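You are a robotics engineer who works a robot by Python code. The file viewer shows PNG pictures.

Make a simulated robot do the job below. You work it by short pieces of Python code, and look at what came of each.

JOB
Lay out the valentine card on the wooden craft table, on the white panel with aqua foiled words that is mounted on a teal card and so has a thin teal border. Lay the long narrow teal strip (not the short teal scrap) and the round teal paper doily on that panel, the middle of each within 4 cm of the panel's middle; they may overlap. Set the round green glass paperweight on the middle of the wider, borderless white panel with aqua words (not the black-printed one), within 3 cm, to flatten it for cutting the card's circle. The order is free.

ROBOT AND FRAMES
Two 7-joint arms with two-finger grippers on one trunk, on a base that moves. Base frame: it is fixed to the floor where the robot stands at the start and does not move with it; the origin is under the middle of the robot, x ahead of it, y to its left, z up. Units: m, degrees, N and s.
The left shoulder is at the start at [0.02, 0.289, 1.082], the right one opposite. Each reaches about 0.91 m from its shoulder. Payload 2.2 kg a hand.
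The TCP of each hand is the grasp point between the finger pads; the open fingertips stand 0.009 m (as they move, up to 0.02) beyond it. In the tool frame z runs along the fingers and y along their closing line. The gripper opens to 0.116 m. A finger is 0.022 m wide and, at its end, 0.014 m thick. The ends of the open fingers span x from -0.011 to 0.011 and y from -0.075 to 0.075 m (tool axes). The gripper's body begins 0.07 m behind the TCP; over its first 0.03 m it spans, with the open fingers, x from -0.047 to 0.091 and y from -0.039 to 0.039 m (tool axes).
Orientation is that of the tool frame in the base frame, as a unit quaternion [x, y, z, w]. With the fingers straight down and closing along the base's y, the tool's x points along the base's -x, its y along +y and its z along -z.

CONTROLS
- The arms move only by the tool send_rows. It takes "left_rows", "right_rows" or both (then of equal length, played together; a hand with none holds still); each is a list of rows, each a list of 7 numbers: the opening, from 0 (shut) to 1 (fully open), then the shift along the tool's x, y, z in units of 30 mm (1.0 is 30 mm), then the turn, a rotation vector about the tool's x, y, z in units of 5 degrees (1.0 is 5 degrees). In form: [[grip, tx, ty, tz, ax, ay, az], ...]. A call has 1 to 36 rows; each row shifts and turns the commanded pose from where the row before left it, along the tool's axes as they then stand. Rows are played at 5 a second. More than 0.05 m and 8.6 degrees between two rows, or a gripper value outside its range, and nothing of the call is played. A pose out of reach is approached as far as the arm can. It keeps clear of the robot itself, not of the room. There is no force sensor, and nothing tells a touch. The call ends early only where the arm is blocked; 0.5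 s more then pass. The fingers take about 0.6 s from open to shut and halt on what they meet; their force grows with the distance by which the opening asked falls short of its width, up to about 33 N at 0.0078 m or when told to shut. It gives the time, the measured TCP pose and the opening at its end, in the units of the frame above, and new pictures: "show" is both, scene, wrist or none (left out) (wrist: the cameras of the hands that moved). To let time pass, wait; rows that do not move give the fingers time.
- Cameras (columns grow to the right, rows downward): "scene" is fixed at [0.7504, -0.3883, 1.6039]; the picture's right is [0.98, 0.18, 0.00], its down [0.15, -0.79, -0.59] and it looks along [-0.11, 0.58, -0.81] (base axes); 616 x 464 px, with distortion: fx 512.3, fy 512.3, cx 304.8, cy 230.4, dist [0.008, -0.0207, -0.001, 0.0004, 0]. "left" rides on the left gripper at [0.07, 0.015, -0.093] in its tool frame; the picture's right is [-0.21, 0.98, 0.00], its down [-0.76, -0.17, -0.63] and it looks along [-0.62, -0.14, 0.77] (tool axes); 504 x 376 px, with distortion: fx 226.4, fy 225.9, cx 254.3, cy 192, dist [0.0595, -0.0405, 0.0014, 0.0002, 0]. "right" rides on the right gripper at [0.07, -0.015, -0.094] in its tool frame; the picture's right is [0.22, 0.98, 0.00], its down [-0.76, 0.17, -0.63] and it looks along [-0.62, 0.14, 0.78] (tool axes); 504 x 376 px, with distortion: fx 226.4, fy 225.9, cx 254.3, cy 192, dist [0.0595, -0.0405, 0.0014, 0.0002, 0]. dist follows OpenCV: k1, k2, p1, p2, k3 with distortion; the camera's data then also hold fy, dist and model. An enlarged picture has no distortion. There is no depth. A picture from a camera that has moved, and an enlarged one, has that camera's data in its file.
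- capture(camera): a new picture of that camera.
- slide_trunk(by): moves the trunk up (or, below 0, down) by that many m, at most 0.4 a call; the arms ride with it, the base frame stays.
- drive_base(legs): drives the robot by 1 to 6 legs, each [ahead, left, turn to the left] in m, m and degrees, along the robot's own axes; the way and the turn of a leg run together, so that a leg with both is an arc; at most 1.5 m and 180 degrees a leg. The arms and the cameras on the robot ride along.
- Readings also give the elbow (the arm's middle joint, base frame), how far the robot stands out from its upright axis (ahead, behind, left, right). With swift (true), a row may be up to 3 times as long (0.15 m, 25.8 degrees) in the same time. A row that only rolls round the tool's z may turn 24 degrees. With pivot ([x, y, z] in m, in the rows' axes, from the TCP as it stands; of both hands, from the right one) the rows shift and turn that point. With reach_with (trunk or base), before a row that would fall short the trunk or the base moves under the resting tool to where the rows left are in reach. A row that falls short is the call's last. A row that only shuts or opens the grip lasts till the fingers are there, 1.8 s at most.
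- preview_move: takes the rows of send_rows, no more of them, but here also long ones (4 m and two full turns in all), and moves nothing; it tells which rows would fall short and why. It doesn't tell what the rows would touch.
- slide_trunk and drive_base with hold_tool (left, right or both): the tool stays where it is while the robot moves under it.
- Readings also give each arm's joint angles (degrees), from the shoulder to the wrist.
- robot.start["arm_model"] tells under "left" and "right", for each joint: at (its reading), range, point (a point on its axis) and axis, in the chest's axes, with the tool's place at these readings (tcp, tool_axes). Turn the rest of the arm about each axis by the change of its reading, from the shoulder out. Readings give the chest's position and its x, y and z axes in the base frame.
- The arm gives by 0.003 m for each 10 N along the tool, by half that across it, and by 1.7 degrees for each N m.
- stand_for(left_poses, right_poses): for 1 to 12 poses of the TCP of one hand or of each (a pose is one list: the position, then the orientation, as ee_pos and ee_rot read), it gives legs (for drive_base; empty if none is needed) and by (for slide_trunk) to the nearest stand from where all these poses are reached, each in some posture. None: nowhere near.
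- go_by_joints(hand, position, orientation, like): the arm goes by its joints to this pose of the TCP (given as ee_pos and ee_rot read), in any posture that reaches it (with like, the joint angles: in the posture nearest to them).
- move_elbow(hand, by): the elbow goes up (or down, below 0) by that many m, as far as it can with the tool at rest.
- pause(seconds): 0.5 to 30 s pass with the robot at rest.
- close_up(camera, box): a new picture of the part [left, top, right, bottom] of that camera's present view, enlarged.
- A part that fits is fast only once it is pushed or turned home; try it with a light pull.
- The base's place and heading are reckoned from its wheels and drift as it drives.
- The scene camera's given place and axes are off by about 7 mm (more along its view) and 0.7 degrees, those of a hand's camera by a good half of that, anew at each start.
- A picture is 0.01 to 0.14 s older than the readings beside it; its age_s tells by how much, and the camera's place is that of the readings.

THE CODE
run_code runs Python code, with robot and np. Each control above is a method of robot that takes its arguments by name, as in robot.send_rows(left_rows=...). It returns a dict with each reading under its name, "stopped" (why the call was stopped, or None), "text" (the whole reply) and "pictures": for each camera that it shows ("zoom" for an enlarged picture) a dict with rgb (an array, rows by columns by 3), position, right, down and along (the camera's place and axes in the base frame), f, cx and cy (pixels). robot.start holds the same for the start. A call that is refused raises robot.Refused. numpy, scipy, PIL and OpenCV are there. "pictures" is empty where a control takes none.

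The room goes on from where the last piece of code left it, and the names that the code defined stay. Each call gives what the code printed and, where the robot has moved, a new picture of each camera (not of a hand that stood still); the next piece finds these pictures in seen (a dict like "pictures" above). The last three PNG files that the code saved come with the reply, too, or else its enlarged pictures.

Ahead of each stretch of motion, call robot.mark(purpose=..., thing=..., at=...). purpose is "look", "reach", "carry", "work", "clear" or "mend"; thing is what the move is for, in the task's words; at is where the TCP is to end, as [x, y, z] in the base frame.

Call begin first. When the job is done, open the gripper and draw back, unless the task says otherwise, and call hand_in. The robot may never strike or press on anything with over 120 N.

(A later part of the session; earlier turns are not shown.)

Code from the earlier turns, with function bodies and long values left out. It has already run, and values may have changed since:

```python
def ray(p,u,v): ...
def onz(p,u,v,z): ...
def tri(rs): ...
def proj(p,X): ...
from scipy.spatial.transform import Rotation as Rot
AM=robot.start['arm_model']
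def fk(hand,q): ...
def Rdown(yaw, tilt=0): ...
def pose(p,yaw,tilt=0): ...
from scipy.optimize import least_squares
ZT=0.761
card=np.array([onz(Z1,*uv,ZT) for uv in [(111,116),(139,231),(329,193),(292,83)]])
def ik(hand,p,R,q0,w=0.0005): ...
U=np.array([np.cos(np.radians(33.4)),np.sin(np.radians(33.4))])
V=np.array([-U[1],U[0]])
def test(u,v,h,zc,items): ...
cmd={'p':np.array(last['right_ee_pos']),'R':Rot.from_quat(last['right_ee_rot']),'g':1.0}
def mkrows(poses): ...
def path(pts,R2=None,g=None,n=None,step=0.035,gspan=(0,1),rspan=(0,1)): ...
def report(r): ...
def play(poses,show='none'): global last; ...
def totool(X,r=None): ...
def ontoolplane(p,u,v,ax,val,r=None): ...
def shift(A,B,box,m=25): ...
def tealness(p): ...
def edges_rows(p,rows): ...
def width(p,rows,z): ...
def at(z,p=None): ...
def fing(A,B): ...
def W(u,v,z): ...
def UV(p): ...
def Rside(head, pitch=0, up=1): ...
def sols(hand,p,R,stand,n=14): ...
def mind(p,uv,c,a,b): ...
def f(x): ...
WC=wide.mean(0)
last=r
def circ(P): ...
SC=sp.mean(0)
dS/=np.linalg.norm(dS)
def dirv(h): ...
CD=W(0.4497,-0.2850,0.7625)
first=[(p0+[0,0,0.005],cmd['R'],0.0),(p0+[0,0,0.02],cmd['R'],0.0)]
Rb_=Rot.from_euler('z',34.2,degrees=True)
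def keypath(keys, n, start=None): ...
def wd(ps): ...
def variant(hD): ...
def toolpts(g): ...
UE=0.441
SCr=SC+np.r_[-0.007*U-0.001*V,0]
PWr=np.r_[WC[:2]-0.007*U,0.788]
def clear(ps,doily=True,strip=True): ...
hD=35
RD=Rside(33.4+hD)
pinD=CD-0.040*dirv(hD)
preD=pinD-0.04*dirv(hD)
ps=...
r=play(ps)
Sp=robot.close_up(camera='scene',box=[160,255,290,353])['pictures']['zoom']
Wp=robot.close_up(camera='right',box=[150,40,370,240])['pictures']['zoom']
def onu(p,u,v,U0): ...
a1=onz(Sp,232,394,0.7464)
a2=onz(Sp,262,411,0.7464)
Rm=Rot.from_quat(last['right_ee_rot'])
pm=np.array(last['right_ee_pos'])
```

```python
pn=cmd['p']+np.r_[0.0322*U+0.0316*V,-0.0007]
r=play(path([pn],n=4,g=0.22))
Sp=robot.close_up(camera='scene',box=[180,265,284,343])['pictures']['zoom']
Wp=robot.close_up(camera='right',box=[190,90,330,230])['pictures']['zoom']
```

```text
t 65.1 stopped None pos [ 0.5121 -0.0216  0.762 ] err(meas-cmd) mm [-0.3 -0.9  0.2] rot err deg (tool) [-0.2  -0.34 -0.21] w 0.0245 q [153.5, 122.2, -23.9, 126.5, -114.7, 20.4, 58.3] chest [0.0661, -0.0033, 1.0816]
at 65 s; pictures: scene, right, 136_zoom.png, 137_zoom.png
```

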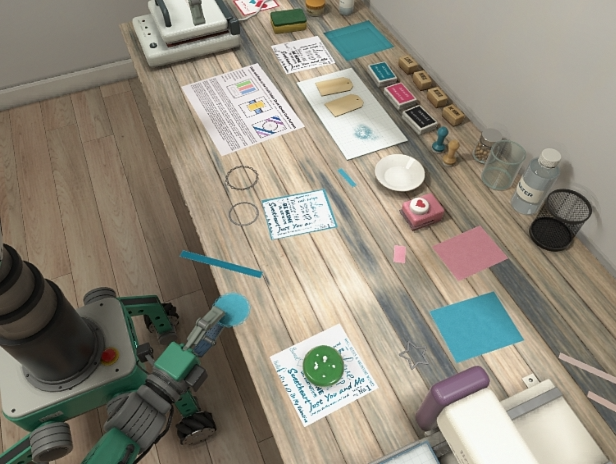

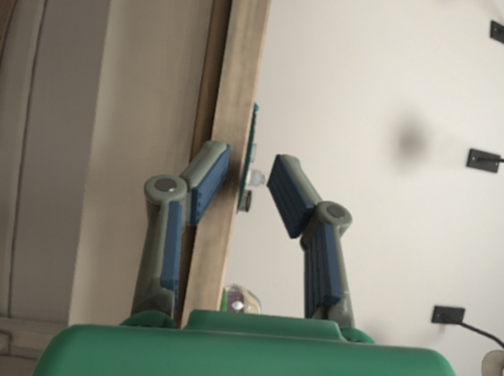

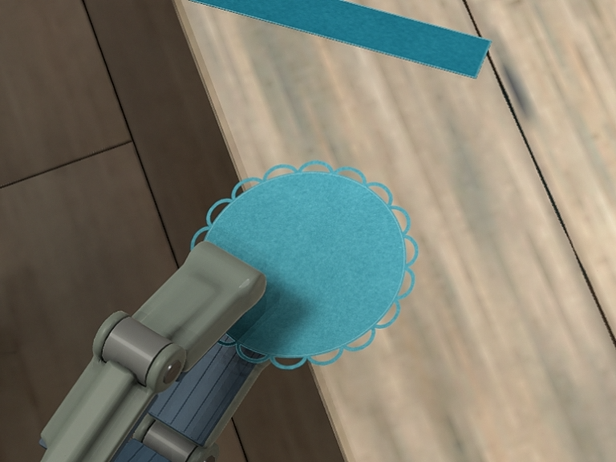

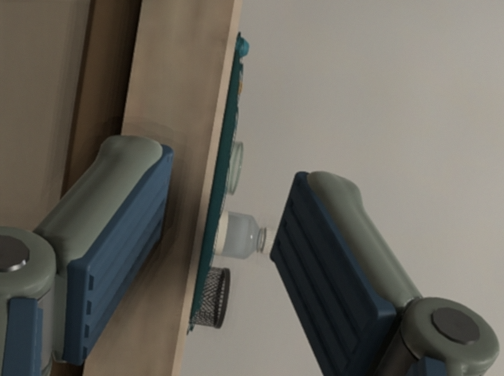

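```python
r=play([(cmd['p'],cmd['R'],g) for g in (0.14,0.07,0.0)])
Sq0=robot.close_up(camera='scene',box=[180,265,284,343])['pictures']['zoom']
cq=circ([onz(Sq0,*uv,ZT) for uv in [(230,195),(305,172),(380,202),(405,255),(375,322),(292,356)]]); print(UV(cq),cq[2])
robot.mark(purpose='carry',thing='round teal paper doily',at=[0.60,0.235,0.80])
r=play(path([cmd['p']+np.r_[0.004*U,0.025]],n=3))
Sq=robot.close_up(camera='scene',box=[180,255,284,333])['pictures']['zoom']
Wq=robot.close_up(camera='right',box=[190,90,330,230])['pictures']['zoom']
```

```text
t 66.8 stopped None pos [ 0.5122 -0.0197  0.7629] err(meas-cmd) mm [-0.2  1.   1.1] rot err deg (tool) [-0.16  0.25  0.03] w 0.0008 q [154.0, 121.5, -24.4, 126.4, -114.9, 20.4, 59.2] chest [0.0661, -0.0032, 1.0816]
[ 0.4552 -0.2838] 0.03225039284037379
t 68.3 stopped None pos [ 0.5159 -0.0177  0.788 ] err(meas-cmd) mm [0.2 0.8 1.2] rot err deg (tool) [-0.16  0.25  0.03] w 0.001 q [150.7, 123.0, -17.6, 130.3, -111.3, 15.3, 56.4] chest [0.0675, -0.0036, 1.0796]
at 69 s; pictures: scene, right, 140_zoom.png, 142_zoom.png, 143_zoom.png
```

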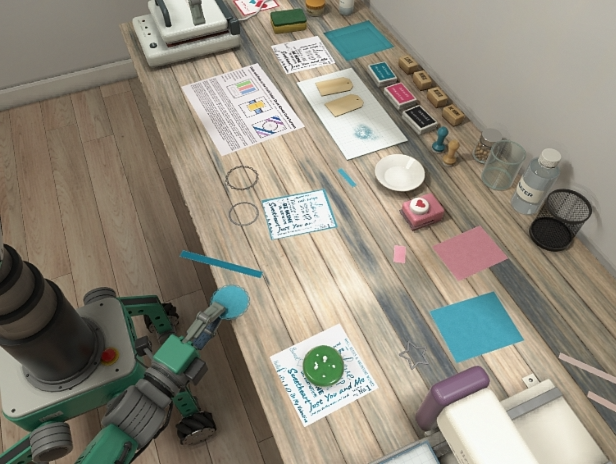

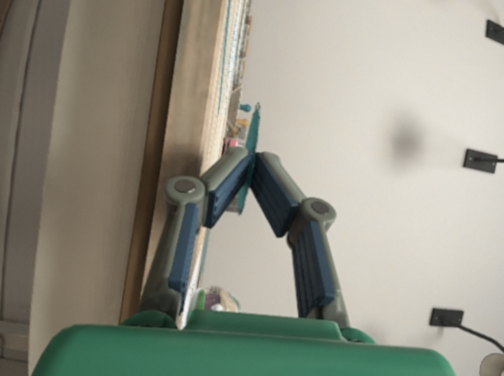

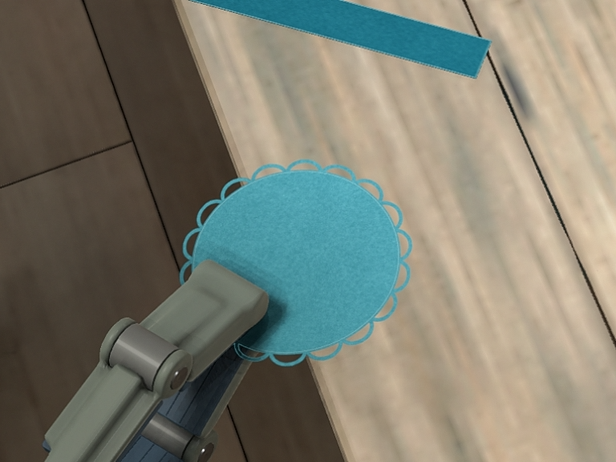

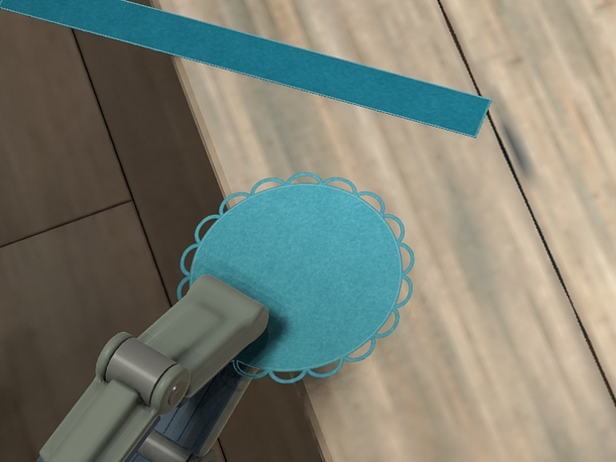

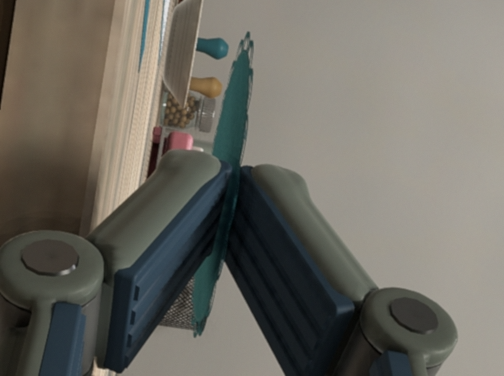

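```python
cq=circ([onz(Sq,*uv,0.7875) for uv in [(191,275),(222,212),(303,183),(378,212),(402,268),(372,337),(290,372)]])
offS=np.r_[-0.0075*U-0.002*V,0]
dT=totool(np.r_[cq[:2],0.7875]+offS); print('doily in tool',dT,cq[2])
CARD=card.mean(0); tgtD=CARD+offS+0.012*dirv(45)
RL=Rside(33.4+hD,40); left=np.cross([0,0,1],dirv(hD))
far=dT[2]+0.0355
pl=tgtD-(far*np.cos(np.radians(40))-0.0355+0.003)*dirv(hD)-dT[0]*left; pl[2]=0.7617+far*np.sin(np.radians(40)); print(pl,UV(pl))
ps=keypath([(W(0.47,-0.262,0.828),Rside(33.4+hD,12),0.0),(W(0.58,-0.168,0.838),Rside(33.4+hD,33),0.0),(pl+[0,0,0.012],RL,0.0)],13)
clear(ps,doily=False); print(wd(ps))
pv=robot.preview_move(right_rows=mkrows(ps+[(pl,RL,0)]))['text'];print(pv)
```

```text
doily in tool [-0.0058 -0.0006  0.0321] 0.03211992244147337
[0.6017 0.2452 0.8051] [ 0.6373 -0.1265]
[ 0.43  -0.293  0.797] fingers [  22 1000   78  161] body [  43 1000  147  129]
[ 0.442 -0.284  0.81 ] fingers [  33 1000   69  161] body [  37 1000  135  120]
[ 0.457 -0.273  0.822] fingers [  44 1000   62  162] body [  39 1000  123  113]
[ 0.473 -0.259  0.829] fingers [  50 1000   55  165] body [  45 1000  109  107]
[ 0.492 -0.243  0.832] fingers [  52 1000   52  171] body [  54 1000   94  104]
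[ 0.513 -0.225  0.834] fingers [  53 1000   53  181] body [  62 1000   82  107]
[ 0.534 -0.207  0.836] fingers [  54 1000   62  195] body [  70 1000   75  116]
[ 0.555 -0.188  0.837] fingers [  55 1000   72  210] body [  76 1000   76  129]
[ 0.576 -0.171  0.838] fingers [  54 1000   83  226] body [  81 1000   81  144]
[ 0.594 -0.157  0.836] fingers [  52 1000   97  241] body [  83 1000   86  155]
[ 0.611 -0.145  0.83 ] fingers [  46 1000  108  254] body [  80 1000   90  165]
[ 0.626 -0.134  0.823] fingers [  39 1000  119  265] body [  76 1000   95  173]
[ 0.637 -0.127  0.817] fingers [  33 1000  129  274] body [  71 1000  101  179]
[0.341 0.327 0.317 0.314 0.318 0.327 0.342 0.362 0.384 0.406 0.428 0.448
 0.464]
right hand would fall short: row 5, 6, 7, 8, 9, 10, 11, 12, 13 (row 5: joint 1, 2 at its end (1 is at the shoulder); short by 0.006 m and 1.0 degrees; another posture of the arm reaches the last pose; with reach_with the robot looks for a place from which the rows are in reach)
at 69 s; pictures: scene
```

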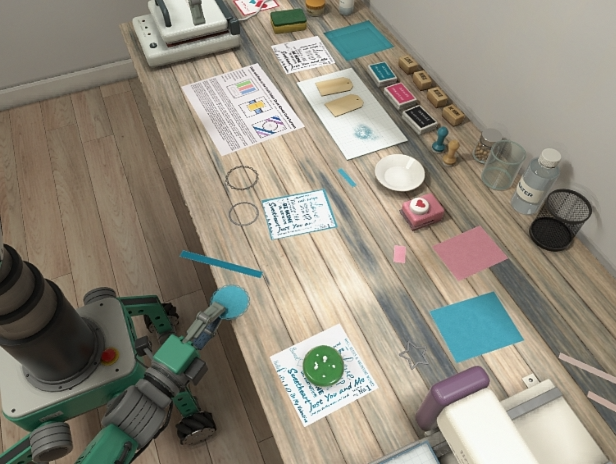

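```python
def laypose(h,pit=40):
    left=np.cross([0,0,1],dirv(h))
    p=tgtD-(far*np.cos(np.radians(pit))-0.0355+0.003)*dirv(h)-dT[0]*left; p[2]=0.7617+far*np.sin(np.radians(pit)); return p,Rside(33.4+h,pit)
cands={}
for nm,k1,k2,h in [('a',(W(0.45,-0.29,0.825),58,25),(W(0.54,-0.22,0.835),60,40),55),
                   ('b',(W(0.455,-0.30,0.83),55,12),(W(0.56,-0.23,0.84),65,30),65),
                   ('c',(W(0.44,-0.30,0.82),62,35),(W(0.50,-0.23,0.83),70,45),50),
                   ('d',(W(0.48,-0.30,0.83),40,10),(W(0.59,-0.24,0.84),45,28),45)]:
    p,R=laypose(h)
    ps=keypath([(k1[0],Rside(33.4+k1[1],k1[2]),0.0),(k2[0],Rside(33.4+k2[1],k2[2]),0.0),(p+[0,0,0.012],R,0.0)],15)
    cands[nm]=(ps,p,R)
    print(nm,wd(ps).min(),robot.preview_move(right_rows=mkrows(ps+[(p,R,0)]))['text'])
ch=np.array(last['chest position'])
pl_=Rb_.inv().apply(cmd['p']-ch); Rl_=(Rb_.inv()*cmd['R']).as_matrix()
q=np.array(last['right_joint angles'])
for q2 in range(123,40,-8):
    q0=q.copy();q0[1]=q2
    rg=np.array(AM['right']['range'])
    def f(x):
        t,Rr,_=fk('right',x); return np.r_[(t-pl_)*100,Rot.from_matrix(Rr@Rl_.T).as_rotvec()*20,0.05*(x[1]-q2),0.0005*(x-q)]
    q=least_squares(f,q0).x; print(np.round(q),np.round(fk('right',q)[2][3],2))
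```

```text
a 0.341 right hand would fall short: row 5, 6, 7, 8, 9, 10, 11, 12, 13, 14 (row 5: joint 1 at its end (1 is at the shoulder); short by 0.009 m and 5.0 degrees; another posture of the arm reaches the last pose; with reach_with the robot looks for a place from which the rows are in reach)
b 0.35 right hand would fall short: row 5, 6, 7, 8, 9, 10, 11, 12, 13, 14, 15, 16 (row 5: joint 1, 5 at its end (1 is at the shoulder); short by 0.006 m and 2.0 degrees; another posture of the arm reaches the last pose; with reach_with the robot looks for a place from which the rows are in reach)
c 0.329 right hand would fall short: row 7, 8, 9, 10, 11, 12, 13, 14, 15 (row 7: joint 1 at its end (1 is at the shoulder); short by 0.003 m and 2.0 degrees; another posture of the arm reaches the last pose; with reach_with the robot looks for a place from which the rows are in reach)
d 0.341 right hand would fall short: row 6, 7, 8, 9, 10, 11, 12, 13, 14, 15 (row 6: joint 1, 2 at its end (1 is at the shoulder); short by 0.019 m and 3.0 degrees; another posture of the arm reaches the last pose; with reach_with the robot looks for a place from which the rows are in reach)
[ 151.  123.  -18.  130. -109.   15.   54.] [-0.06 -0.59 -0.2 ]
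[159. 115. -30. 130. -99.  24.  48.] [-0.02 -0.61 -0.17]
[178. 107. -54. 130. -93.  36.  45.] [ 0.03 -0.63 -0.13]
[210. 104. -90. 130. -89.  45.  45.] [ 0.08 -0.64 -0.1 ]
[211. 104. -90. 130. -89.  45.  45.] [ 0.08 -0.64 -0.1 ]
[211. 104. -90. 130. -89.  45.  45.] [ 0.08 -0.64 -0.1 ]
[211. 104. -90. 130. -89.  45.  45.] [ 0.08 -0.64 -0.1 ]
[211. 104. -90. 130. -89.  45.  45.] [ 0.08 -0.64 -0.1 ]
[211. 104. -90. 130. -89.  45.  45.] [ 0.08 -0.64 -0.1 ]
[211. 103. -90. 130. -89.  45.  45.] [ 0.08 -0.64 -0.1 ]
[211. 103. -90. 130. -89.  45.  46.] [ 0.08 -0.64 -0.1 ]
at 69 s; pictures: scene
```

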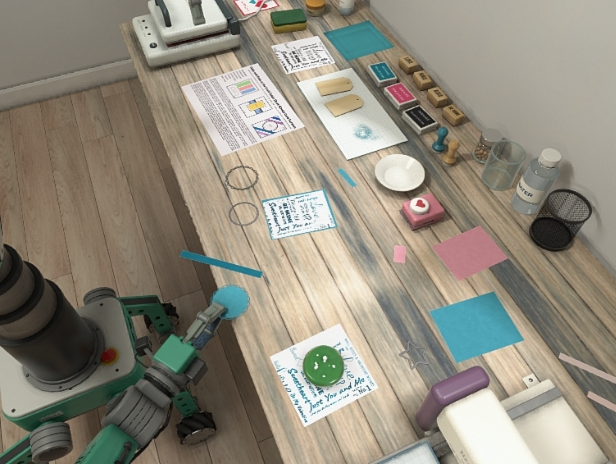

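```python
def world_fk(q):
    t,Rr,pts=fk('right',q); return ch+Rb_.apply(t),Rb_*Rot.from_matrix(Rr),ch+Rb_.apply(pts[3])
def ikq(p,R,q0,fix=None):
    pl_=Rb_.inv().apply(p-ch); Rl_=(Rb_.inv()*R).as_matrix(); rg=np.array(AM['right']['range'])
    def f(x):
        t,Rr,_=fk('right',x); e=np.r_[(t-pl_)*100,Rot.from_matrix(Rr@Rl_.T).as_rotvec()*20,0.0005*(x-q0)]
        return np.r_[e,0.02*(x[fix[0]]-fix[1])] if fix else e
    s=least_squares(f,np.clip(q0,rg[:,0]+3.1,rg[:,1]-3.1),bounds=(rg[:,0]+3,rg[:,1]-3)); return s.x,np.linalg.norm(s.fun[:6])
qn=np.array(last['right_joint angles']); print(world_fk(qn)[0],last['right_ee_pos'])
pL,RL=laypose(40)
for dz0 in (0.0,0.05):
  qs,e=ikq(cmd['p']+[0,0,dz0],cmd['R'],qn); print('start',np.round(qs),e)
  for q2 in (10,25,40):
    qg,e=ikq(pL+[0,0,0.06],RL,np.array([113,22,29,105,-14,21,47.]),(1,q2)); print(' goal',np.round(qg),round(e,3))
    tr=[world_fk(qs+(qg-qs)*t) for t in np.linspace(0,1,11)]
    for p,R,E in tr: print('     ',np.round(np.r_[UV(p),p[2]],3),'pitch',round(np.degrees(np.arcsin(-R.apply([0,0,1])[2]))),'y up',round(R.apply([0,1,0])[2],2),'elbow',np.round(np.r_[UV(E),E[2]],2))
```

```text
[ 0.5139 -0.0193  0.7898] [0.5159, -0.0177, 0.788]
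start [ 151.  124.  -17.  130. -111.   14.   56.] 5.9184744922549116e-06
 goal [126.  10.  24. 109. -17.  20.  67.] 0.0
      [ 0.42  -0.299  0.787] pitch 0 y up 1.0 elbow [ 0.   -0.63  0.88]
      [ 0.437 -0.35   0.776] pitch 8 y up 0.99 elbow [ 0.03 -0.66  0.94]
      [ 0.459 -0.393  0.78 ] pitch 14 y up 0.97 elbow [ 0.06 -0.69  1.  ]
      [ 0.488 -0.424  0.794] pitch 20 y up 0.94 elbow [ 0.1  -0.69  1.06]
      [ 0.523 -0.437  0.816] pitch 24 y up 0.91 elbow [ 0.15 -0.69  1.12]
      [ 0.559 -0.431  0.84 ] pitch 28 y up 0.88 elbow [ 0.2  -0.66  1.17]
      [ 0.595 -0.404  0.862] pitch 31 y up 0.86 elbow [ 0.25 -0.63  1.21]
      [ 0.625 -0.357  0.878] pitch 33 y up 0.83 elbow [ 0.29 -0.58  1.24]
      [ 0.645 -0.292  0.885] pitch 35 y up 0.81 elbow [ 0.33 -0.52  1.26]
      [ 0.651 -0.214  0.881] pitch 37 y up 0.79 elbow [ 0.36 -0.45  1.27]
      [ 0.638 -0.128  0.865] pitch 40 y up 0.77 elbow [ 0.38 -0.38  1.27]
 goal [116.  25.  41. 109.  23.  21.  11.] 0.0
      [ 0.42  -0.299  0.787] pitch 0 y up 1.0 elbow [ 0.   -0.63  0.88]
      [ 0.441 -0.357  0.778] pitch 7 y up 0.99 elbow [ 0.02 -0.66  0.93]
      [ 0.466 -0.405  0.782] pitch 13 y up 0.97 elbow [ 0.05 -0.68  0.99]
      [ 0.498 -0.438  0.798] pitch 18 y up 0.95 elbow [ 0.09 -0.69  1.04]
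      [ 0.533 -0.452  0.819] pitch 22 y up 0.92 elbow [ 0.13 -0.69  1.09]
      [ 0.571 -0.445  0.842] pitch 25 y up 0.89 elbow [ 0.18 -0.68  1.13]
      [ 0.607 -0.417  0.862] pitch 27 y up 0.87 elbow [ 0.22 -0.65  1.16]
      [ 0.636 -0.368  0.876] pitch 30 y up 0.85 elbow [ 0.27 -0.62  1.19]
      [ 0.654 -0.3    0.881] pitch 33 y up 0.83 elbow [ 0.32 -0.57  1.21]
      [ 0.656 -0.219  0.877] pitch 36 y up 0.8 elbow [ 0.36 -0.52  1.21]
      [ 0.638 -0.128  0.865] pitch 40 y up 0.77 elbow [ 0.39 -0.46  1.21]
 goal [ 88.  39.  79. 109.  47.  40. -38.] 0.001
      [ 0.42  -0.299  0.787] pitch 0 y up 1.0 elbow [ 0.   -0.63  0.88]
      [ 0.446 -0.374  0.785] pitch 5 y up 0.99 elbow [ 0.01 -0.66  0.93]
      [ 0.477 -0.435  0.799] pitch 9 y up 0.97 elbow [ 0.03 -0.68  0.98]
      [ 0.513 -0.474  0.823] pitch 12 y up 0.95 elbow [ 0.06 -0.69  1.03]
      [ 0.553 -0.49   0.849] pitch 14 y up 0.92 elbow [ 0.11 -0.69  1.06]
      [ 0.595 -0.48   0.872] pitch 16 y up 0.89 elbow [ 0.15 -0.69  1.09]
      [ 0.633 -0.445  0.886] pitch 19 y up 0.87 elbow [ 0.2  -0.67  1.11]
      [ 0.662 -0.388  0.889] pitch 23 y up 0.86 elbow [ 0.25 -0.65  1.11]
      [ 0.675 -0.313  0.883] pitch 28 y up 0.84 elbow [ 0.3  -0.61  1.11]
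      [ 0.668 -0.224  0.873] pitch 34 y up 0.81 elbow [ 0.34 -0.58  1.09]
      [ 0.638 -0.128  0.865] pitch 40 y up 0.77 elbow [ 0.38 -0.53  1.06]
start [150. 116. -15. 137. -85.  18.  36.] 0.00019472832522936847
 goal [126.  10.  24. 109. -17.  20.  67.] 0.0
      [ 0.42  -0.299  0.837] pitch 0 y up 1.0 elbow [ 0.02 -0.65  0.92]
      [ 0.438 -0.338  0.82 ] pitch 8 y up 0.99 elbow [ 0.05 -0.68  0.98]
      [ 0.461 -0.372  0.815] pitch 15 y up 0.97 elbow [ 0.09 -0.69  1.03]
      [ 0.488 -0.396  0.82 ] pitch 21 y up 0.93 elbow [ 0.13 -0.69  1.09]
      [ 0.52  -0.407  0.832] pitch 26 y up 0.9 elbow [ 0.17 -0.68  1.14]
      [ 0.554 -0.402  0.848] pitch 29 y up 0.87 elbow [ 0.21 -0.65  1.18]
      [ 0.587 -0.379  0.863] pitch 32 y up 0.84 elbow [ 0.26 -0.61  1.22]
      [ 0.616 -0.338  0.875] pitch 35 y up 0.82 elbow [ 0.3  -0.56  1.25]
      [ 0.637 -0.28   0.88 ] pitch 36 y up 0.8 elbow [ 0.33 -0.51  1.27]
      [ 0.646 -0.209  0.877] pitch 38 y up 0.78 elbow [ 0.36 -0.44  1.27]
      [ 0.638 -0.128  0.865] pitch 40 y up 0.77 elbow [ 0.38 -0.38  1.27]
 goal [116.  25.  41. 109.  23.  21.  11.] 0.0
      [ 0.42  -0.299  0.837] pitch 0 y up 1.0 elbow [ 0.02 -0.65  0.92]
      [ 0.442 -0.344  0.82 ] pitch 8 y up 0.99 elbow [ 0.05 -0.68  0.97]
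      [ 0.467 -0.382  0.816] pitch 14 y up 0.97 elbow [ 0.07 -0.69  1.02]
      [ 0.497 -0.408  0.821] pitch 20 y up 0.94 elbow [ 0.11 -0.69  1.07]
      [ 0.53  -0.419  0.833] pitch 24 y up 0.9 elbow [ 0.15 -0.69  1.11]
      [ 0.564 -0.413  0.848] pitch 27 y up 0.87 elbow [ 0.19 -0.67  1.15]
      [ 0.597 -0.388  0.861] pitch 30 y up 0.85 elbow [ 0.24 -0.64  1.18]
      [ 0.625 -0.345  0.871] pitch 33 y up 0.83 elbow [ 0.28 -0.61  1.2 ]
      [ 0.644 -0.285  0.875] pitch 35 y up 0.81 elbow [ 0.32 -0.56  1.21]
      [ 0.649 -0.211  0.873] pitch 37 y up 0.79 elbow [ 0.36 -0.51  1.21]
      [ 0.638 -0.128  0.865] pitch 40 y up 0.77 elbow [ 0.39 -0.46  1.21]
 goal [ 88.  39.  79. 109.  47.  40. -38.] 0.001
      [ 0.42  -0.299  0.837] pitch 0 y up 1.0 elbow [ 0.02 -0.65  0.92]
      [ 0.449 -0.359  0.827] pitch 6 y up 0.99 elbow [ 0.04 -0.67  0.97]
      [ 0.48  -0.407  0.829] pitch 11 y up 0.97 elbow [ 0.06 -0.69  1.01]
      [ 0.515 -0.438  0.841] pitch 15 y up 0.93 elbow [ 0.09 -0.69  1.05]
      [ 0.552 -0.449  0.856] pitch 18 y up 0.9 elbow [ 0.13 -0.69  1.08]
      [ 0.589 -0.438  0.869] pitch 21 y up 0.87 elbow [ 0.17 -0.68  1.1 ]
      [ 0.623 -0.406  0.878] pitch 23 y up 0.85 elbow [ 0.22 -0.66  1.12]
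      [ 0.648 -0.356  0.879] pitch 27 y up 0.83 elbow [ 0.27 -0.64  1.12]
      [ 0.661 -0.289  0.876] pitch 31 y up 0.82 elbow [ 0.31 -0.61  1.11]
      [ 0.658 -0.212  0.869] pitch 36 y up 0.8 elbow [ 0.35 -0.57  1.09]
      [ 0.638 -0.128  0.865] pitch 40 y up 0.77 elbow [ 0.38 -0.53  1.06]
at 69 s; pictures: none, as the robot has not moved
```

```python
import time,itertools
def minclear(ps,doily=False):
    m=np.ones(3)
    for p,R,g in ps:
        X=np.vstack(toolpts(g)+(np.array([[dT[0]+0.036*np.cos(a),0,dT[2]+0.036*np.sin(a)] for a in np.arange(8)*np.pi/4]),))
        Xw=p+R.apply(X); u=Xw[:,:2]@U; dz=Xw[:,2]-ZT
        m=np.minimum(m,[np.where(u>UE,dz,np.hypot(UE-u,np.maximum(dz,0))).min(),np.linalg.norm(Xw-PWr,axis=1).min()-0.036,1])
    return np.round(m[:2]*1000)
res=[];t0=time.time()
for (u1,v1,z1,h1,p1) in [(0.40,-0.335,0.83,50,15),(0.42,-0.34,0.85,55,10),(0.42,-0.33,0.83,65,25),(0.40,-0.37,0.85,45,10),(0.43,-0.33,0.87,60,10),(0.42,-0.36,0.86,60,25)]:
  for (u2,v2,z2,h2,p2) in [(0.452,-0.268,0.83,62,45),(0.47,-0.30,0.86,62,42),(0.47,-0.26,0.85,70,60)]:
    p,R=laypose(45)
    ps=keypath([(W(u1,v1,z1),Rside(33.4+h1,p1),0.0),(W(u2,v2,z2),Rside(33.4+h2,p2),0.0),(W(0.56,-0.2,0.85),Rside(33.4+55,max(p2,42)),0.0),(p+[0,0,0.012],R,0.0)],22)
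    t=robot.preview_move(right_rows=mkrows(ps))['text']
    ok=t.startswith('every'); res.append((ok,ps))
    print((u1,v1,z1,h1,p1),(u2,v2,z2,h2,p2),minclear(ps),t[29:130] if not ok else 'OK')
print(time.time()-t0)
```

```text
(0.4, -0.335, 0.83, 50, 15) (0.452, -0.268, 0.83, 62, 45) [ 12. 101.] OK
(0.4, -0.335, 0.83, 50, 15) (0.47, -0.3, 0.86, 62, 42) [ 12. 100.] OK
(0.4, -0.335, 0.83, 50, 15) (0.47, -0.26, 0.85, 70, 60) [ 12. 112.] OK
(0.42, -0.34, 0.85, 55, 10) (0.452, -0.268, 0.83, 62, 45) [12. 97.] OK
(0.42, -0.34, 0.85, 55, 10) (0.47, -0.3, 0.86, 62, 42) [12. 98.] OK
(0.42, -0.34, 0.85, 55, 10) (0.47, -0.26, 0.85, 70, 60) [12. 98.] OK
(0.42, -0.33, 0.83, 65, 25) (0.452, -0.268, 0.83, 62, 45) [12. 82.] OK
(0.42, -0.33, 0.83, 65, 25) (0.47, -0.3, 0.86, 62, 42) [12. 82.] row 7, 8 (row 7: joint 1, 5 at its end (1 is at the shoulder); short by 0.005 m and 3.0 degrees; anot
(0.42, -0.33, 0.83, 65, 25) (0.47, -0.26, 0.85, 70, 60) [12. 82.] OK
(0.4, -0.37, 0.85, 45, 10) (0.452, -0.268, 0.83, 62, 45) [ 12. 100.] OK
(0.4, -0.37, 0.85, 45, 10) (0.47, -0.3, 0.86, 62, 42) [ 12. 101.] OK
(0.4, -0.37, 0.85, 45, 10) (0.47, -0.26, 0.85, 70, 60) [ 12. 107.] OK
(0.43, -0.33, 0.87, 60, 10) (0.452, -0.268, 0.83, 62, 45) [12. 91.] OK
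(0.43, -0.33, 0.87, 60, 10) (0.47, -0.3, 0.86, 62, 42) [12. 92.] OK
(0.43, -0.33, 0.87, 60, 10) (0.47, -0.26, 0.85, 70, 60) [12. 92.] OK
(0.42, -0.36, 0.86, 60, 25) (0.452, -0.268, 0.83, 62, 45) [ 12. 100.] OK
(0.42, -0.36, 0.86, 60, 25) (0.47, -0.3, 0.86, 62, 42) [ 12. 101.] OK
(0.42, -0.36, 0.86, 60, 25) (0.47, -0.26, 0.85, 70, 60) [ 12. 109.] OK
3.7712135314941406
at 69 s; pictures: scene
```

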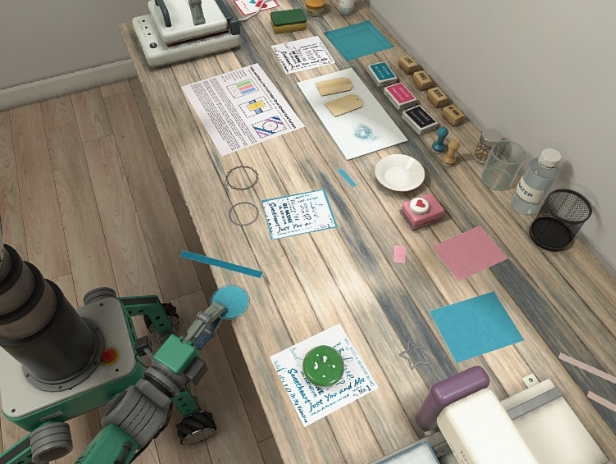

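```python
pL,RL=laypose(45)
ps=keypath([(W(0.405,-0.335,0.83),Rside(33.4+50,15),0.0),(W(0.455,-0.272,0.84),Rside(33.4+62,42),0.0),(W(0.56,-0.19,0.842),Rside(33.4+53,42),0.0),(pL+[0,0,0.012],RL,0.0)],17)
rows=mkrows(ps); print(max(np.linalg.norm(x[4:])*5 for x in rows),max(np.linalg.norm(x[1:4])*30 for x in rows),minclear(ps[:-1]))
pv=robot.preview_move(right_rows=rows)['text'];print(pv)
if pv.startswith('every'):
    r=play(ps); print(r['right_elbow'])
    Sl=robot.close_up(camera='scene',box=[240,165,360,255])['pictures']['zoom']
    Wl=robot.close_up(camera='right',box=[130,40,370,260])['pictures']['zoom']
```

```text
8.712063688038473 36.25381113963661 [ 18. 101.]
every row is in reach
Traceback (most recent call last):
  File "code51", line 7, in <module>
    r=play(ps); print(r['right_elbow'])
  File "code10", line 30, in play
    r=robot.send_rows(right_rows=rows,show=show) if show!='none' else robot.send_rows(right_rows=rows)
                                                                      ~~~~~~~~~~~~~~~^^^^^^^^^^^^^^^^^
Refused: row 7 steps farther than a row can; nothing moved
at 69 s; pictures: scene
```

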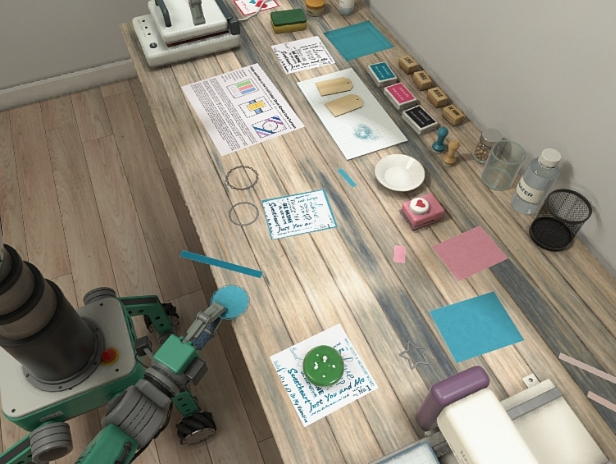

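```python
ps=keypath([(W(0.405,-0.335,0.83),Rside(33.4+50,15),0.0),(W(0.455,-0.272,0.84),Rside(33.4+62,42),0.0),(W(0.56,-0.19,0.842),Rside(33.4+53,42),0.0),(pL+[0,0,0.012],RL,0.0)],20)
rows=mkrows(ps); print(max(np.linalg.norm(x[4:])*5 for x in rows),max(np.linalg.norm(x[1:4])*30 for x in rows),minclear(ps[:-1]))
pv=robot.preview_move(right_rows=rows)['text'];print(pv)
if pv.startswith('every'):
    r=play(ps); print(r['right_elbow'])
    Sl=robot.close_up(camera='scene',box=[240,165,360,255])['pictures']['zoom']
    Wl=robot.close_up(camera='right',box=[130,40,370,260])['pictures']['zoom']
```

```text
7.496944857937553 31.07729701424332 [ 17. 100.]
every row is in reach
t 74.5 stopped None pos [0.6031 0.2455 0.8186] err(meas-cmd) mm [-1.6  2.2  1.5] rot err deg (tool) [ 0.05 -0.11 -0.13] w 0.001 q [121.3, 8.9, 21.0, 105.9, -33.8, 22.7, 77.7] chest [0.0683, -0.0006, 1.0794]
[0.537, -0.0868, 1.2444]
at 75 s; pictures: scene, right, 176_zoom.png, 177_zoom.png
```

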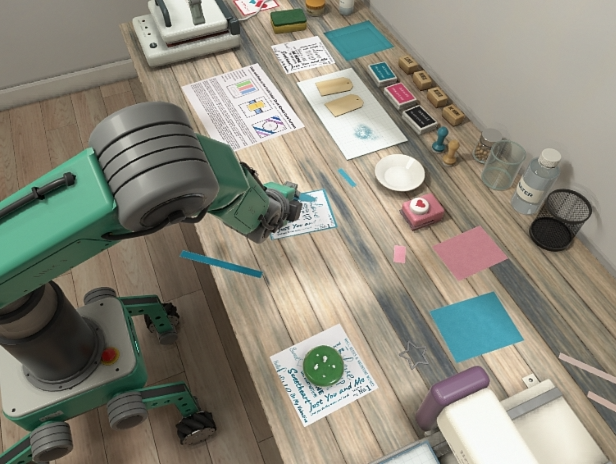

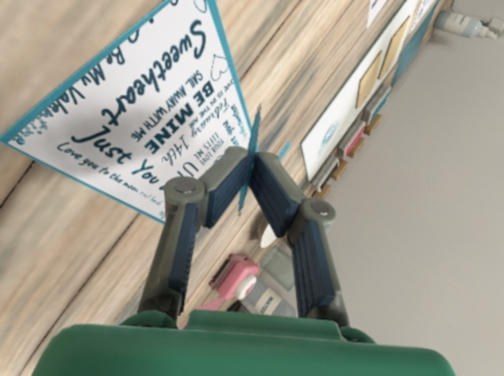

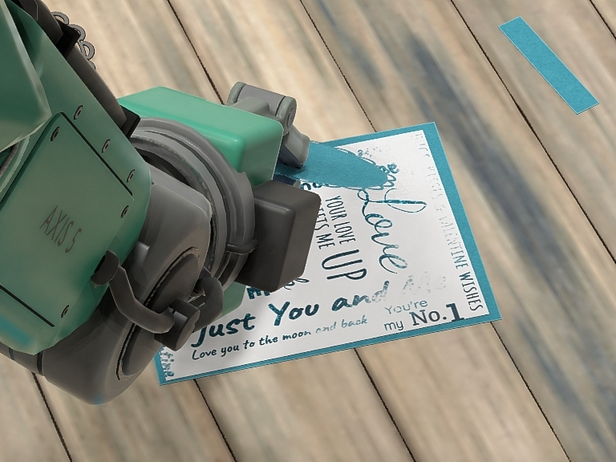

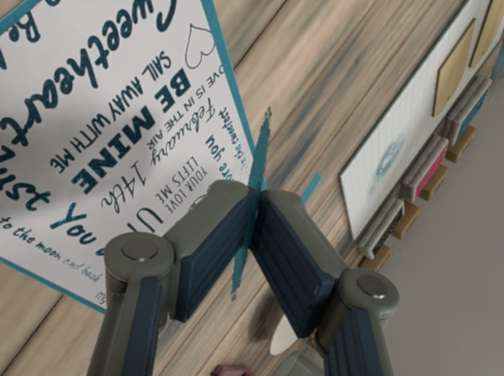

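```python
Ww=seen['right']; print('near-right corner by wrist',UV(onz(Ww,0,140,0.762)),'expected',UV(card[1]+offS))
p1=np.r_[cmd['p'][:2],0.8055]
r=play([(p1+[0,0,0.005],RL,0.0),(p1,RL,0.0),(p1,RL,0.0)])
Sl1=robot.close_up(camera='scene',box=[240,165,360,255])['pictures']['zoom']
robot.mark(purpose='clear',thing='round teal paper doily',at=list(map(float,p1-0.04*dirv(45)+[0,0,-0.008])))
r=play([(p1,RL,0.07),(p1,RL,0.10),(p1-0.004*dirv(45)+[0,0,-0.005],RL,0.10),(p1-0.012*dirv(45)+[0,0,-0.009],RL,0.10),(p1-0.026*dirv(45)+[0,0,-0.009],RL,0.10),(p1-0.04*dirv(45)+[0,0,-0.006],RL,0.10)])
Sl2=robot.close_up(camera='scene',box=[240,165,360,255])['pictures']['zoom']
Wl2=robot.close_up(camera='right',box=[100,20,380,260])['pictures']['zoom']
```

```text
near-right corner by wrist [ 0.573  -0.1681] expected [ 0.5714 -0.1701]
t 75.4 stopped None pos [0.6033 0.244  0.8078] err(meas-cmd) mm [-1.4  0.7  2.3] rot err deg (tool) [-0.1  -0.15 -0.01] w 0.001 q [119.7, 8.6, 20.7, 105.4, -33.7, 23.8, 77.1] chest [0.0683, -0.0006, 1.0794]
t 77.9 stopped None pos [0.597  0.2048 0.8008] err(meas-cmd) mm [0.4 0.7 1.3] rot err deg (tool) [ 0.05 -0.11 -0.13] w 0.0103 q [121.0, 11.0, 17.4, 111.6, -35.4, 28.5, 76.1] chest [0.0681, -0.0018, 1.0808]
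at 78 s; pictures: scene, right, 180_zoom.png, 182_zoom.png, 183_zoom.png
```

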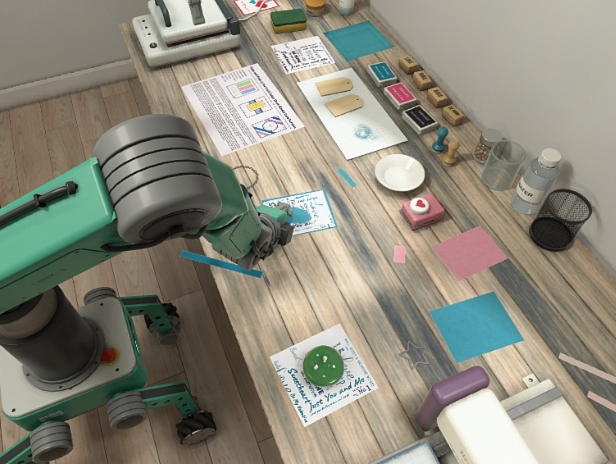

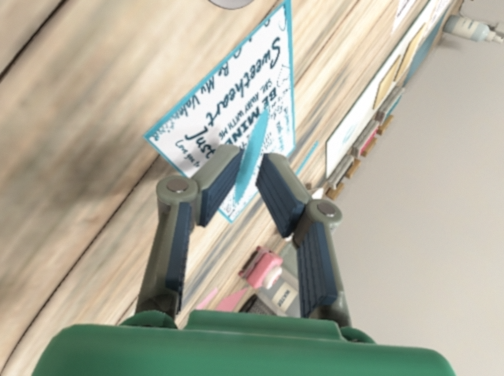

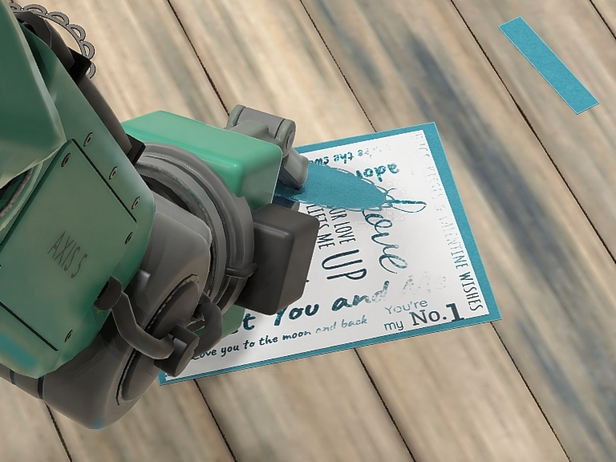

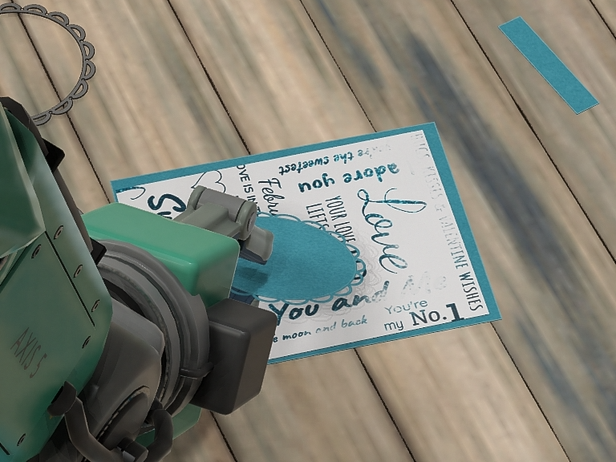

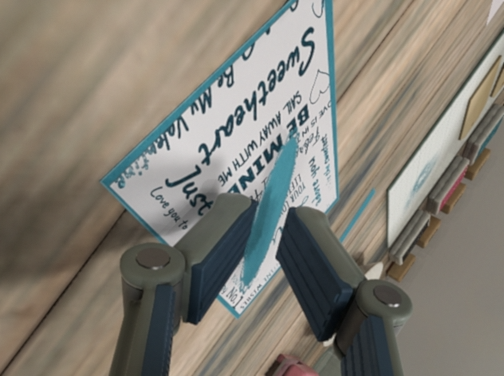

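```python
Rm=Rot.from_quat(last['right_ee_rot']);pm=np.array(last['right_ee_pos'])
d45=dirv(45); l45=np.cross([0,0,1],d45)
# fit the leaning disc (radius 31.5 mm) to its outline in the scene picture
rim=[(262,217),(290,220),(320,231),(343,249),(355,270),(350,287),(325,297),(295,297)]
def disc(x):
    c=tgtD-offS+x[0]*d45+x[1]*l45; s=x[2]; c=c.copy(); c[2]=0.7619+0.034*np.sin(s)
    e1=d45*np.cos(s)-np.array([0,0,np.sin(s)]); n=np.cross(e1,l45); return c,n
def f(x):
    c,n=disc(x);o=[]
    for uv in rim:
        a,d=ray(Sl2,*uv); X=a+d*((c-a)@n)/(d@n); o.append(np.linalg.norm(X-c)-0.0315)
    return o
s=least_squares(f,[-0.03,0,0.5]); print(s.x,np.degrees(s.x[2]),np.round(s.fun*1000,1))
c,n=disc(s.x); print('centre in tool',totool(c+offS))
Q=pm+Rm.apply([dT[0],-0.005,0]); print('Q rel target',(Q-tgtD)@d45,(Q-tgtD)@l45,Q[2])
```

```text
[-0.0305  0.0027  0.4237] 24.27856731407006 [ 0.5  0.8 -0.2 -1.6 -0.2  1.7  1.  -1.3]
centre in tool [-0.0027 -0.001   0.0375]
Q rel target -0.061726851905221196 -0.00024391092072164523 0.796989286187692
at 78 s; pictures: none, as the robot has not moved
```

```python
def tcp_for(Qw,pit,g):
    R=Rside(33.4+45,pit); return (Qw-R.apply([-0.003,-0.058*g,0.006]),R,g)
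Q0=cmd['p']+cmd['R'].apply([-0.003,-0.0058,0.006])
Q1=tgtD-0.0295*d45; Q1[2]=0.7617+0.0245
ps=[]
for t in (0.12,0.33,0.58,0.82,1.0):
    ps.append(tcp_for(Q0+(Q1-Q0)*t,40+26*t,0.10+0.08*min(1,t*1.8)))
pe,Re_,ge=ps[-1]
back=[(pe-0.006*d45,Re_,ge),(pe-0.018*d45,Re_,ge),(pe-0.032*d45+[0,0,0.002],Re_,ge)]
clear(ps+back,doily=False)
pv=robot.preview_move(right_rows=mkrows(ps+back))['text'];print(pv)
if pv.startswith('every'):
    robot.mark(purpose='mend',thing='round teal paper doily',at=list(map(float,pe)))
    r=play(ps+back)
    Sl3=robot.close_up(camera='scene',box=[240,165,360,255])['pictures']['zoom']
    Wl3=robot.close_up(camera='right',box=[100,20,380,260])['pictures']['zoom']
```

```text
[ 0.614 -0.155  0.8  ] fingers [  10 1000   84  235] body [  58 1000   68  146]
[ 0.62 -0.15  0.8 ] fingers [   9 1000   91  240] body [  65 1000   80  164]
[ 0.628 -0.143  0.799] fingers [   8 1000  100  247] body [  73 1000   94  186]
[ 0.634 -0.138  0.797] fingers [   7 1000  109  254] body [  79 1000  107  207]
[ 0.638 -0.134  0.796] fingers [   7 1000  116  259] body [  83 1000  116  219]
[ 0.634 -0.138  0.796] fingers [   7 1000  110  254] body [  83 1000  112  214]
[ 0.626 -0.147  0.796] fingers [   7 1000   99  244] body [  83 1000  104  203]
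[ 0.616 -0.157  0.798] fingers [   9 1000   88  233] body [  85 1000   98  192]
every row is in reach
t 79.8 stopped None pos [0.5993 0.209  0.7989] err(meas-cmd) mm [-1.   0.7  1. ] rot err deg (tool) [-0.02  0.02 -0.09] w 0.0197 q [124.6, 3.8, 20.4, 100.1, -31.2, -8.0, 81.4] chest [0.0679, -0.0017, 1.0808]
at 80 s; pictures: scene, right, 187_zoom.png, 188_zoom.png
```

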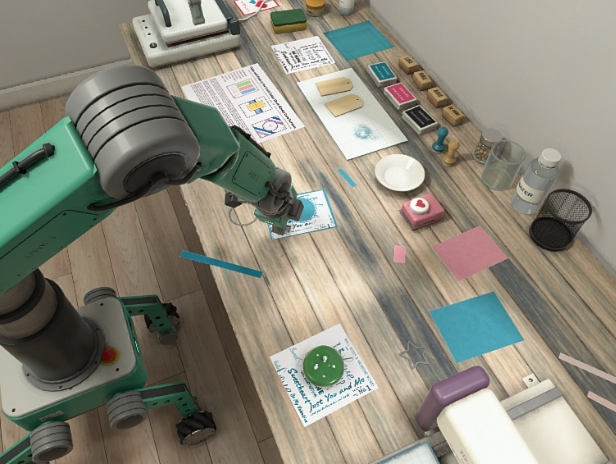

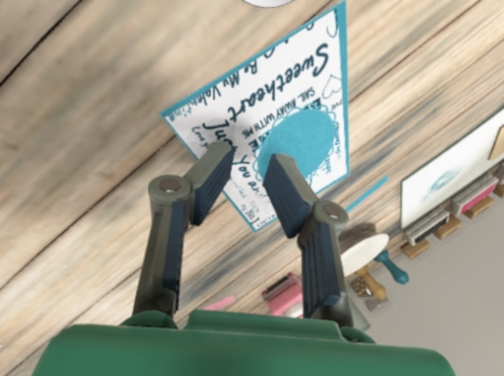

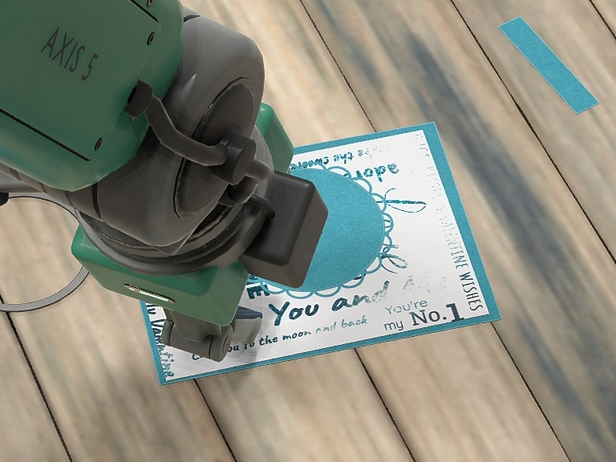

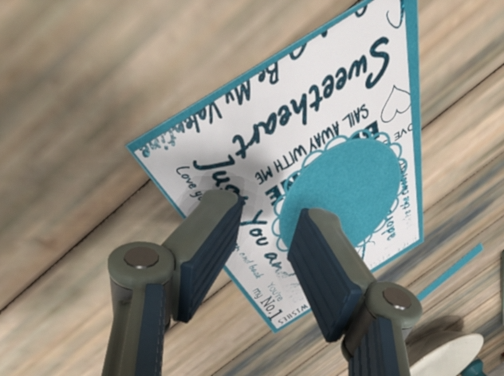

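```python
cd=circ([onz(Sl3,*uv,0.7617) for uv in [(320,168),(358,183),(383,228),(372,262),(340,284),(310,288)]]); dd=np.r_[cd[:2],0]-CARD*[1,1,0]; print('doily',cd,'offset',dd,dd@d45,dd@l45)
Sn=robot.close_up(camera='scene',box=[165,225,275,307])['pictures']['zoom']
hS=50; dH=dirv(hS); RS=Rside(33.4+hS); aS=dirv(hS-90)
offS=np.r_[-0.007*U-0.001*V,0]
SCr=SC+offS
tipS=SCr-0.055*aS+0.002*dH; tipS[2]=0.7620
pinS=tipS-0.019*dH; preS=pinS-0.03*dH
print(UV(pinS),UV(preS))
go=keypath([(W(0.575,-0.168,0.835),Rside(33.4+48,55),0.2),(W(0.44,-0.185,0.835),Rside(33.4+54,22),0.22),(W(0.395,-0.185,0.80),Rside(33.4+51,5),0.22),(preS,RS,0.22)],16)
clear(go+[(pinS,RS,0.22)],doily=False); rows=mkrows(go); print(wd(go),max(np.linalg.norm(x[4:])*5 for x in rows),max(np.linalg.norm(x[1:4])*30 for x in rows))
def layS(h,pit,along=-0.019):
    R=Rside(33.4+h,pit); d=dirv(h); a=dirv(h-90)
    edge=CARD+offS+(along+0.007)*d-0.055*a; edge[2]=0.7617+0.004     # the strip's far edge at the fingers
    return edge-R.apply([0,0,0.0235]),R
pS,RLS=layS(45,68); print(UV(pS),pS[2])
carry=keypath([(pinS+[0,0,0.04],Rside(33.4+hS,8),0),(W(0.49,-0.14,0.835),Rside(33.4+hS,35),0),(pS+[0,0,0.02],RLS,0)],14,start=(pinS,RS,0))
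print(robot.preview_move(right_rows=mkrows(go+[(pinS,RS,0.22)]+carry))['text'])
```

```text
doily [0.6168 0.2656 0.0316] offset [-0.0001  0.0105  0.    ] 0.010275750717625686 0.002200916082213065
[ 0.4094 -0.1621] [ 0.3901 -0.1851]
[ 0.606 -0.16   0.81 ] fingers [  20 1000   86  229] body [  94 1000  101  188]
[ 0.594 -0.163  0.824] fingers [  33 1000   87  225] body [ 104 1000  107  184]
[ 0.58  -0.167  0.834] fingers [  42 1000   83  221] body [ 110 1000  110  178]
[ 0.563 -0.17   0.835] fingers [  42 1000   73  217] body [ 105 1000  105  167]
[ 0.543 -0.174  0.835] fingers [  42 1000   63  214] body [  99 1000   99  156]
[ 0.521 -0.177  0.835] fingers [  41 1000   53  214] body [  92 1000   96  148]
[ 0.499 -0.18   0.835] fingers [  41 1000   45  216] body [  85 1000   95  144]
[ 0.476 -0.182  0.835] fingers [  41 1000   41  221] body [  77 1000   98  143]
[ 0.456 -0.184  0.835] fingers [  41 1000   41  228] body [  70 1000  102  146]
[ 0.438 -0.185  0.835] fingers [  42 1000   42  235] body [  64 1000  106  151]
[ 0.422 -0.185  0.83 ] fingers [  38 1000   38  244] body [  58 1000  107  158]
[ 0.408 -0.185  0.82 ] fingers [  33 1000   32  252] body [  54 1000  108  166]
[ 0.398 -0.185  0.807] fingers [  29 1000   25  259] body [  52 1000  108  173]
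[ 0.394 -0.185  0.795] fingers [  28 1000   20  263] body [  48 1000  109  178]
[ 0.391 -0.185  0.778] fingers [  29 1000   20  266] body [  49 1000  112  181]
[ 0.39  -0.185  0.762] fingers [  30 1000   23  265] body [  50 1000  116  181]
[ 0.409 -0.162  0.762] fingers [  10 1000   12  274] body [  31 1000   88  182]
[0.484 0.463 0.439 0.416 0.391 0.367 0.344 0.325 0.311 0.302 0.298 0.303
 0.315 0.33  0.349 0.366] 5.3584587831957915 22.95698218332729
[ 0.5948 -0.1035] 0.7874888205823195
every row is in reach
at 80 s; pictures: scene, 190_zoom.png
```

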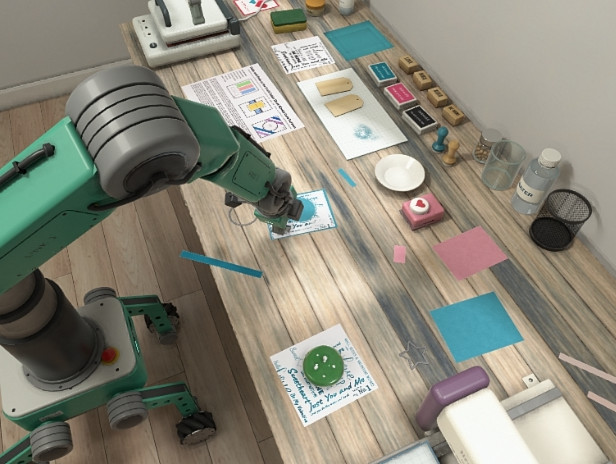

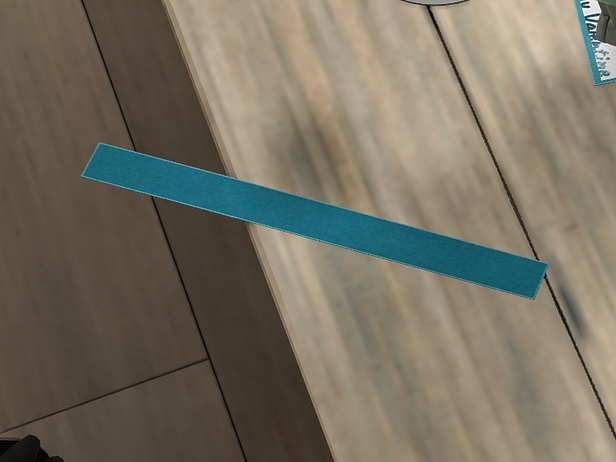

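```python
go2=keypath([(W(0.578,-0.17,0.83),Rside(33.4+52,54),0.2),(W(0.45,-0.195,0.825),Rside(33.4+62,20),0.22),(W(0.392,-0.192,0.797),Rside(33.4+55,4),0.22),(preS,RS,0.22)],15)
clear(go2,doily=False); print(wd(go2))
pv=robot.preview_move(right_rows=mkrows(go2+[(pinS,RS,0.22)]+carry))['text']; print(pv)
use=go2 if pv.startswith('every') else go
robot.mark(purpose='reach',thing='long narrow teal strip',at=list(map(float,pinS)))
r=play(use); print(r['right_elbow'])
Sp=robot.close_up(camera='scene',box=[140,220,270,318])['pictures']['zoom']
Wp=robot.close_up(camera='right',box=[150,40,370,240])['pictures']['zoom']
```

```text
[ 0.608 -0.16   0.808] fingers [  18 1000   86  229] body [  92 1000  100  188]
[ 0.598 -0.164  0.819] fingers [  29 1000   85  224] body [ 100 1000  103  184]
[ 0.585 -0.168  0.829] fingers [  37 1000   82  218] body [ 104 1000  104  177]
[ 0.569 -0.173  0.83 ] fingers [  37 1000   72  213] body [  99 1000   99  164]
[ 0.551 -0.178  0.83 ] fingers [  36 1000   61  207] body [  92 1000   93  150]
[ 0.529 -0.183  0.829] fingers [  35 1000   49  204] body [  84 1000   88  134]
[ 0.507 -0.188  0.828] fingers [  34 1000   39  203] body [  75 1000   84  120]
[ 0.484 -0.192  0.827] fingers [  33 1000   34  206] body [  65 1000   85  113]
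[ 0.462 -0.194  0.826] fingers [  32 1000   32  213] body [  56 1000   89  112]
[ 0.441 -0.195  0.824] fingers [  31 1000   31  222] body [  47 1000   94  118]
[ 0.419 -0.195  0.817] fingers [  27 1000   29  234] body [  39 1000  102  134]
[ 0.401 -0.194  0.808] fingers [  28 1000   28  248] body [  43 1000  109  153]
[ 0.392 -0.192  0.797] fingers [  31 1000   26  257] body [  42 1000  112  167]
[ 0.39  -0.189  0.78 ] fingers [  31 1000   23  263] body [  45 1000  113  176]
[ 0.39  -0.185  0.762] fingers [  30 1000   23  265] body [  50 1000  116  181]
[0.487 0.469 0.449 0.428 0.408 0.388 0.371 0.357 0.345 0.336 0.328 0.328
 0.336 0.35  0.366]
every row is in reach
t 84.0 stopped None pos [0.4256 0.0604 0.7617] err(meas-cmd) mm [-1.9  0.2 -0.3] rot err deg (tool) [-0.    0.2  -0.08] w 0.0245 q [79.4, 43.0, 27.5, 127.9, -79.4, 72.0, 42.9] chest [0.0673, -0.0034, 1.0798]
[0.5941, -0.2785, 1.0046]
at 84 s; pictures: scene, right, 195_zoom.png, 196_zoom.png
```

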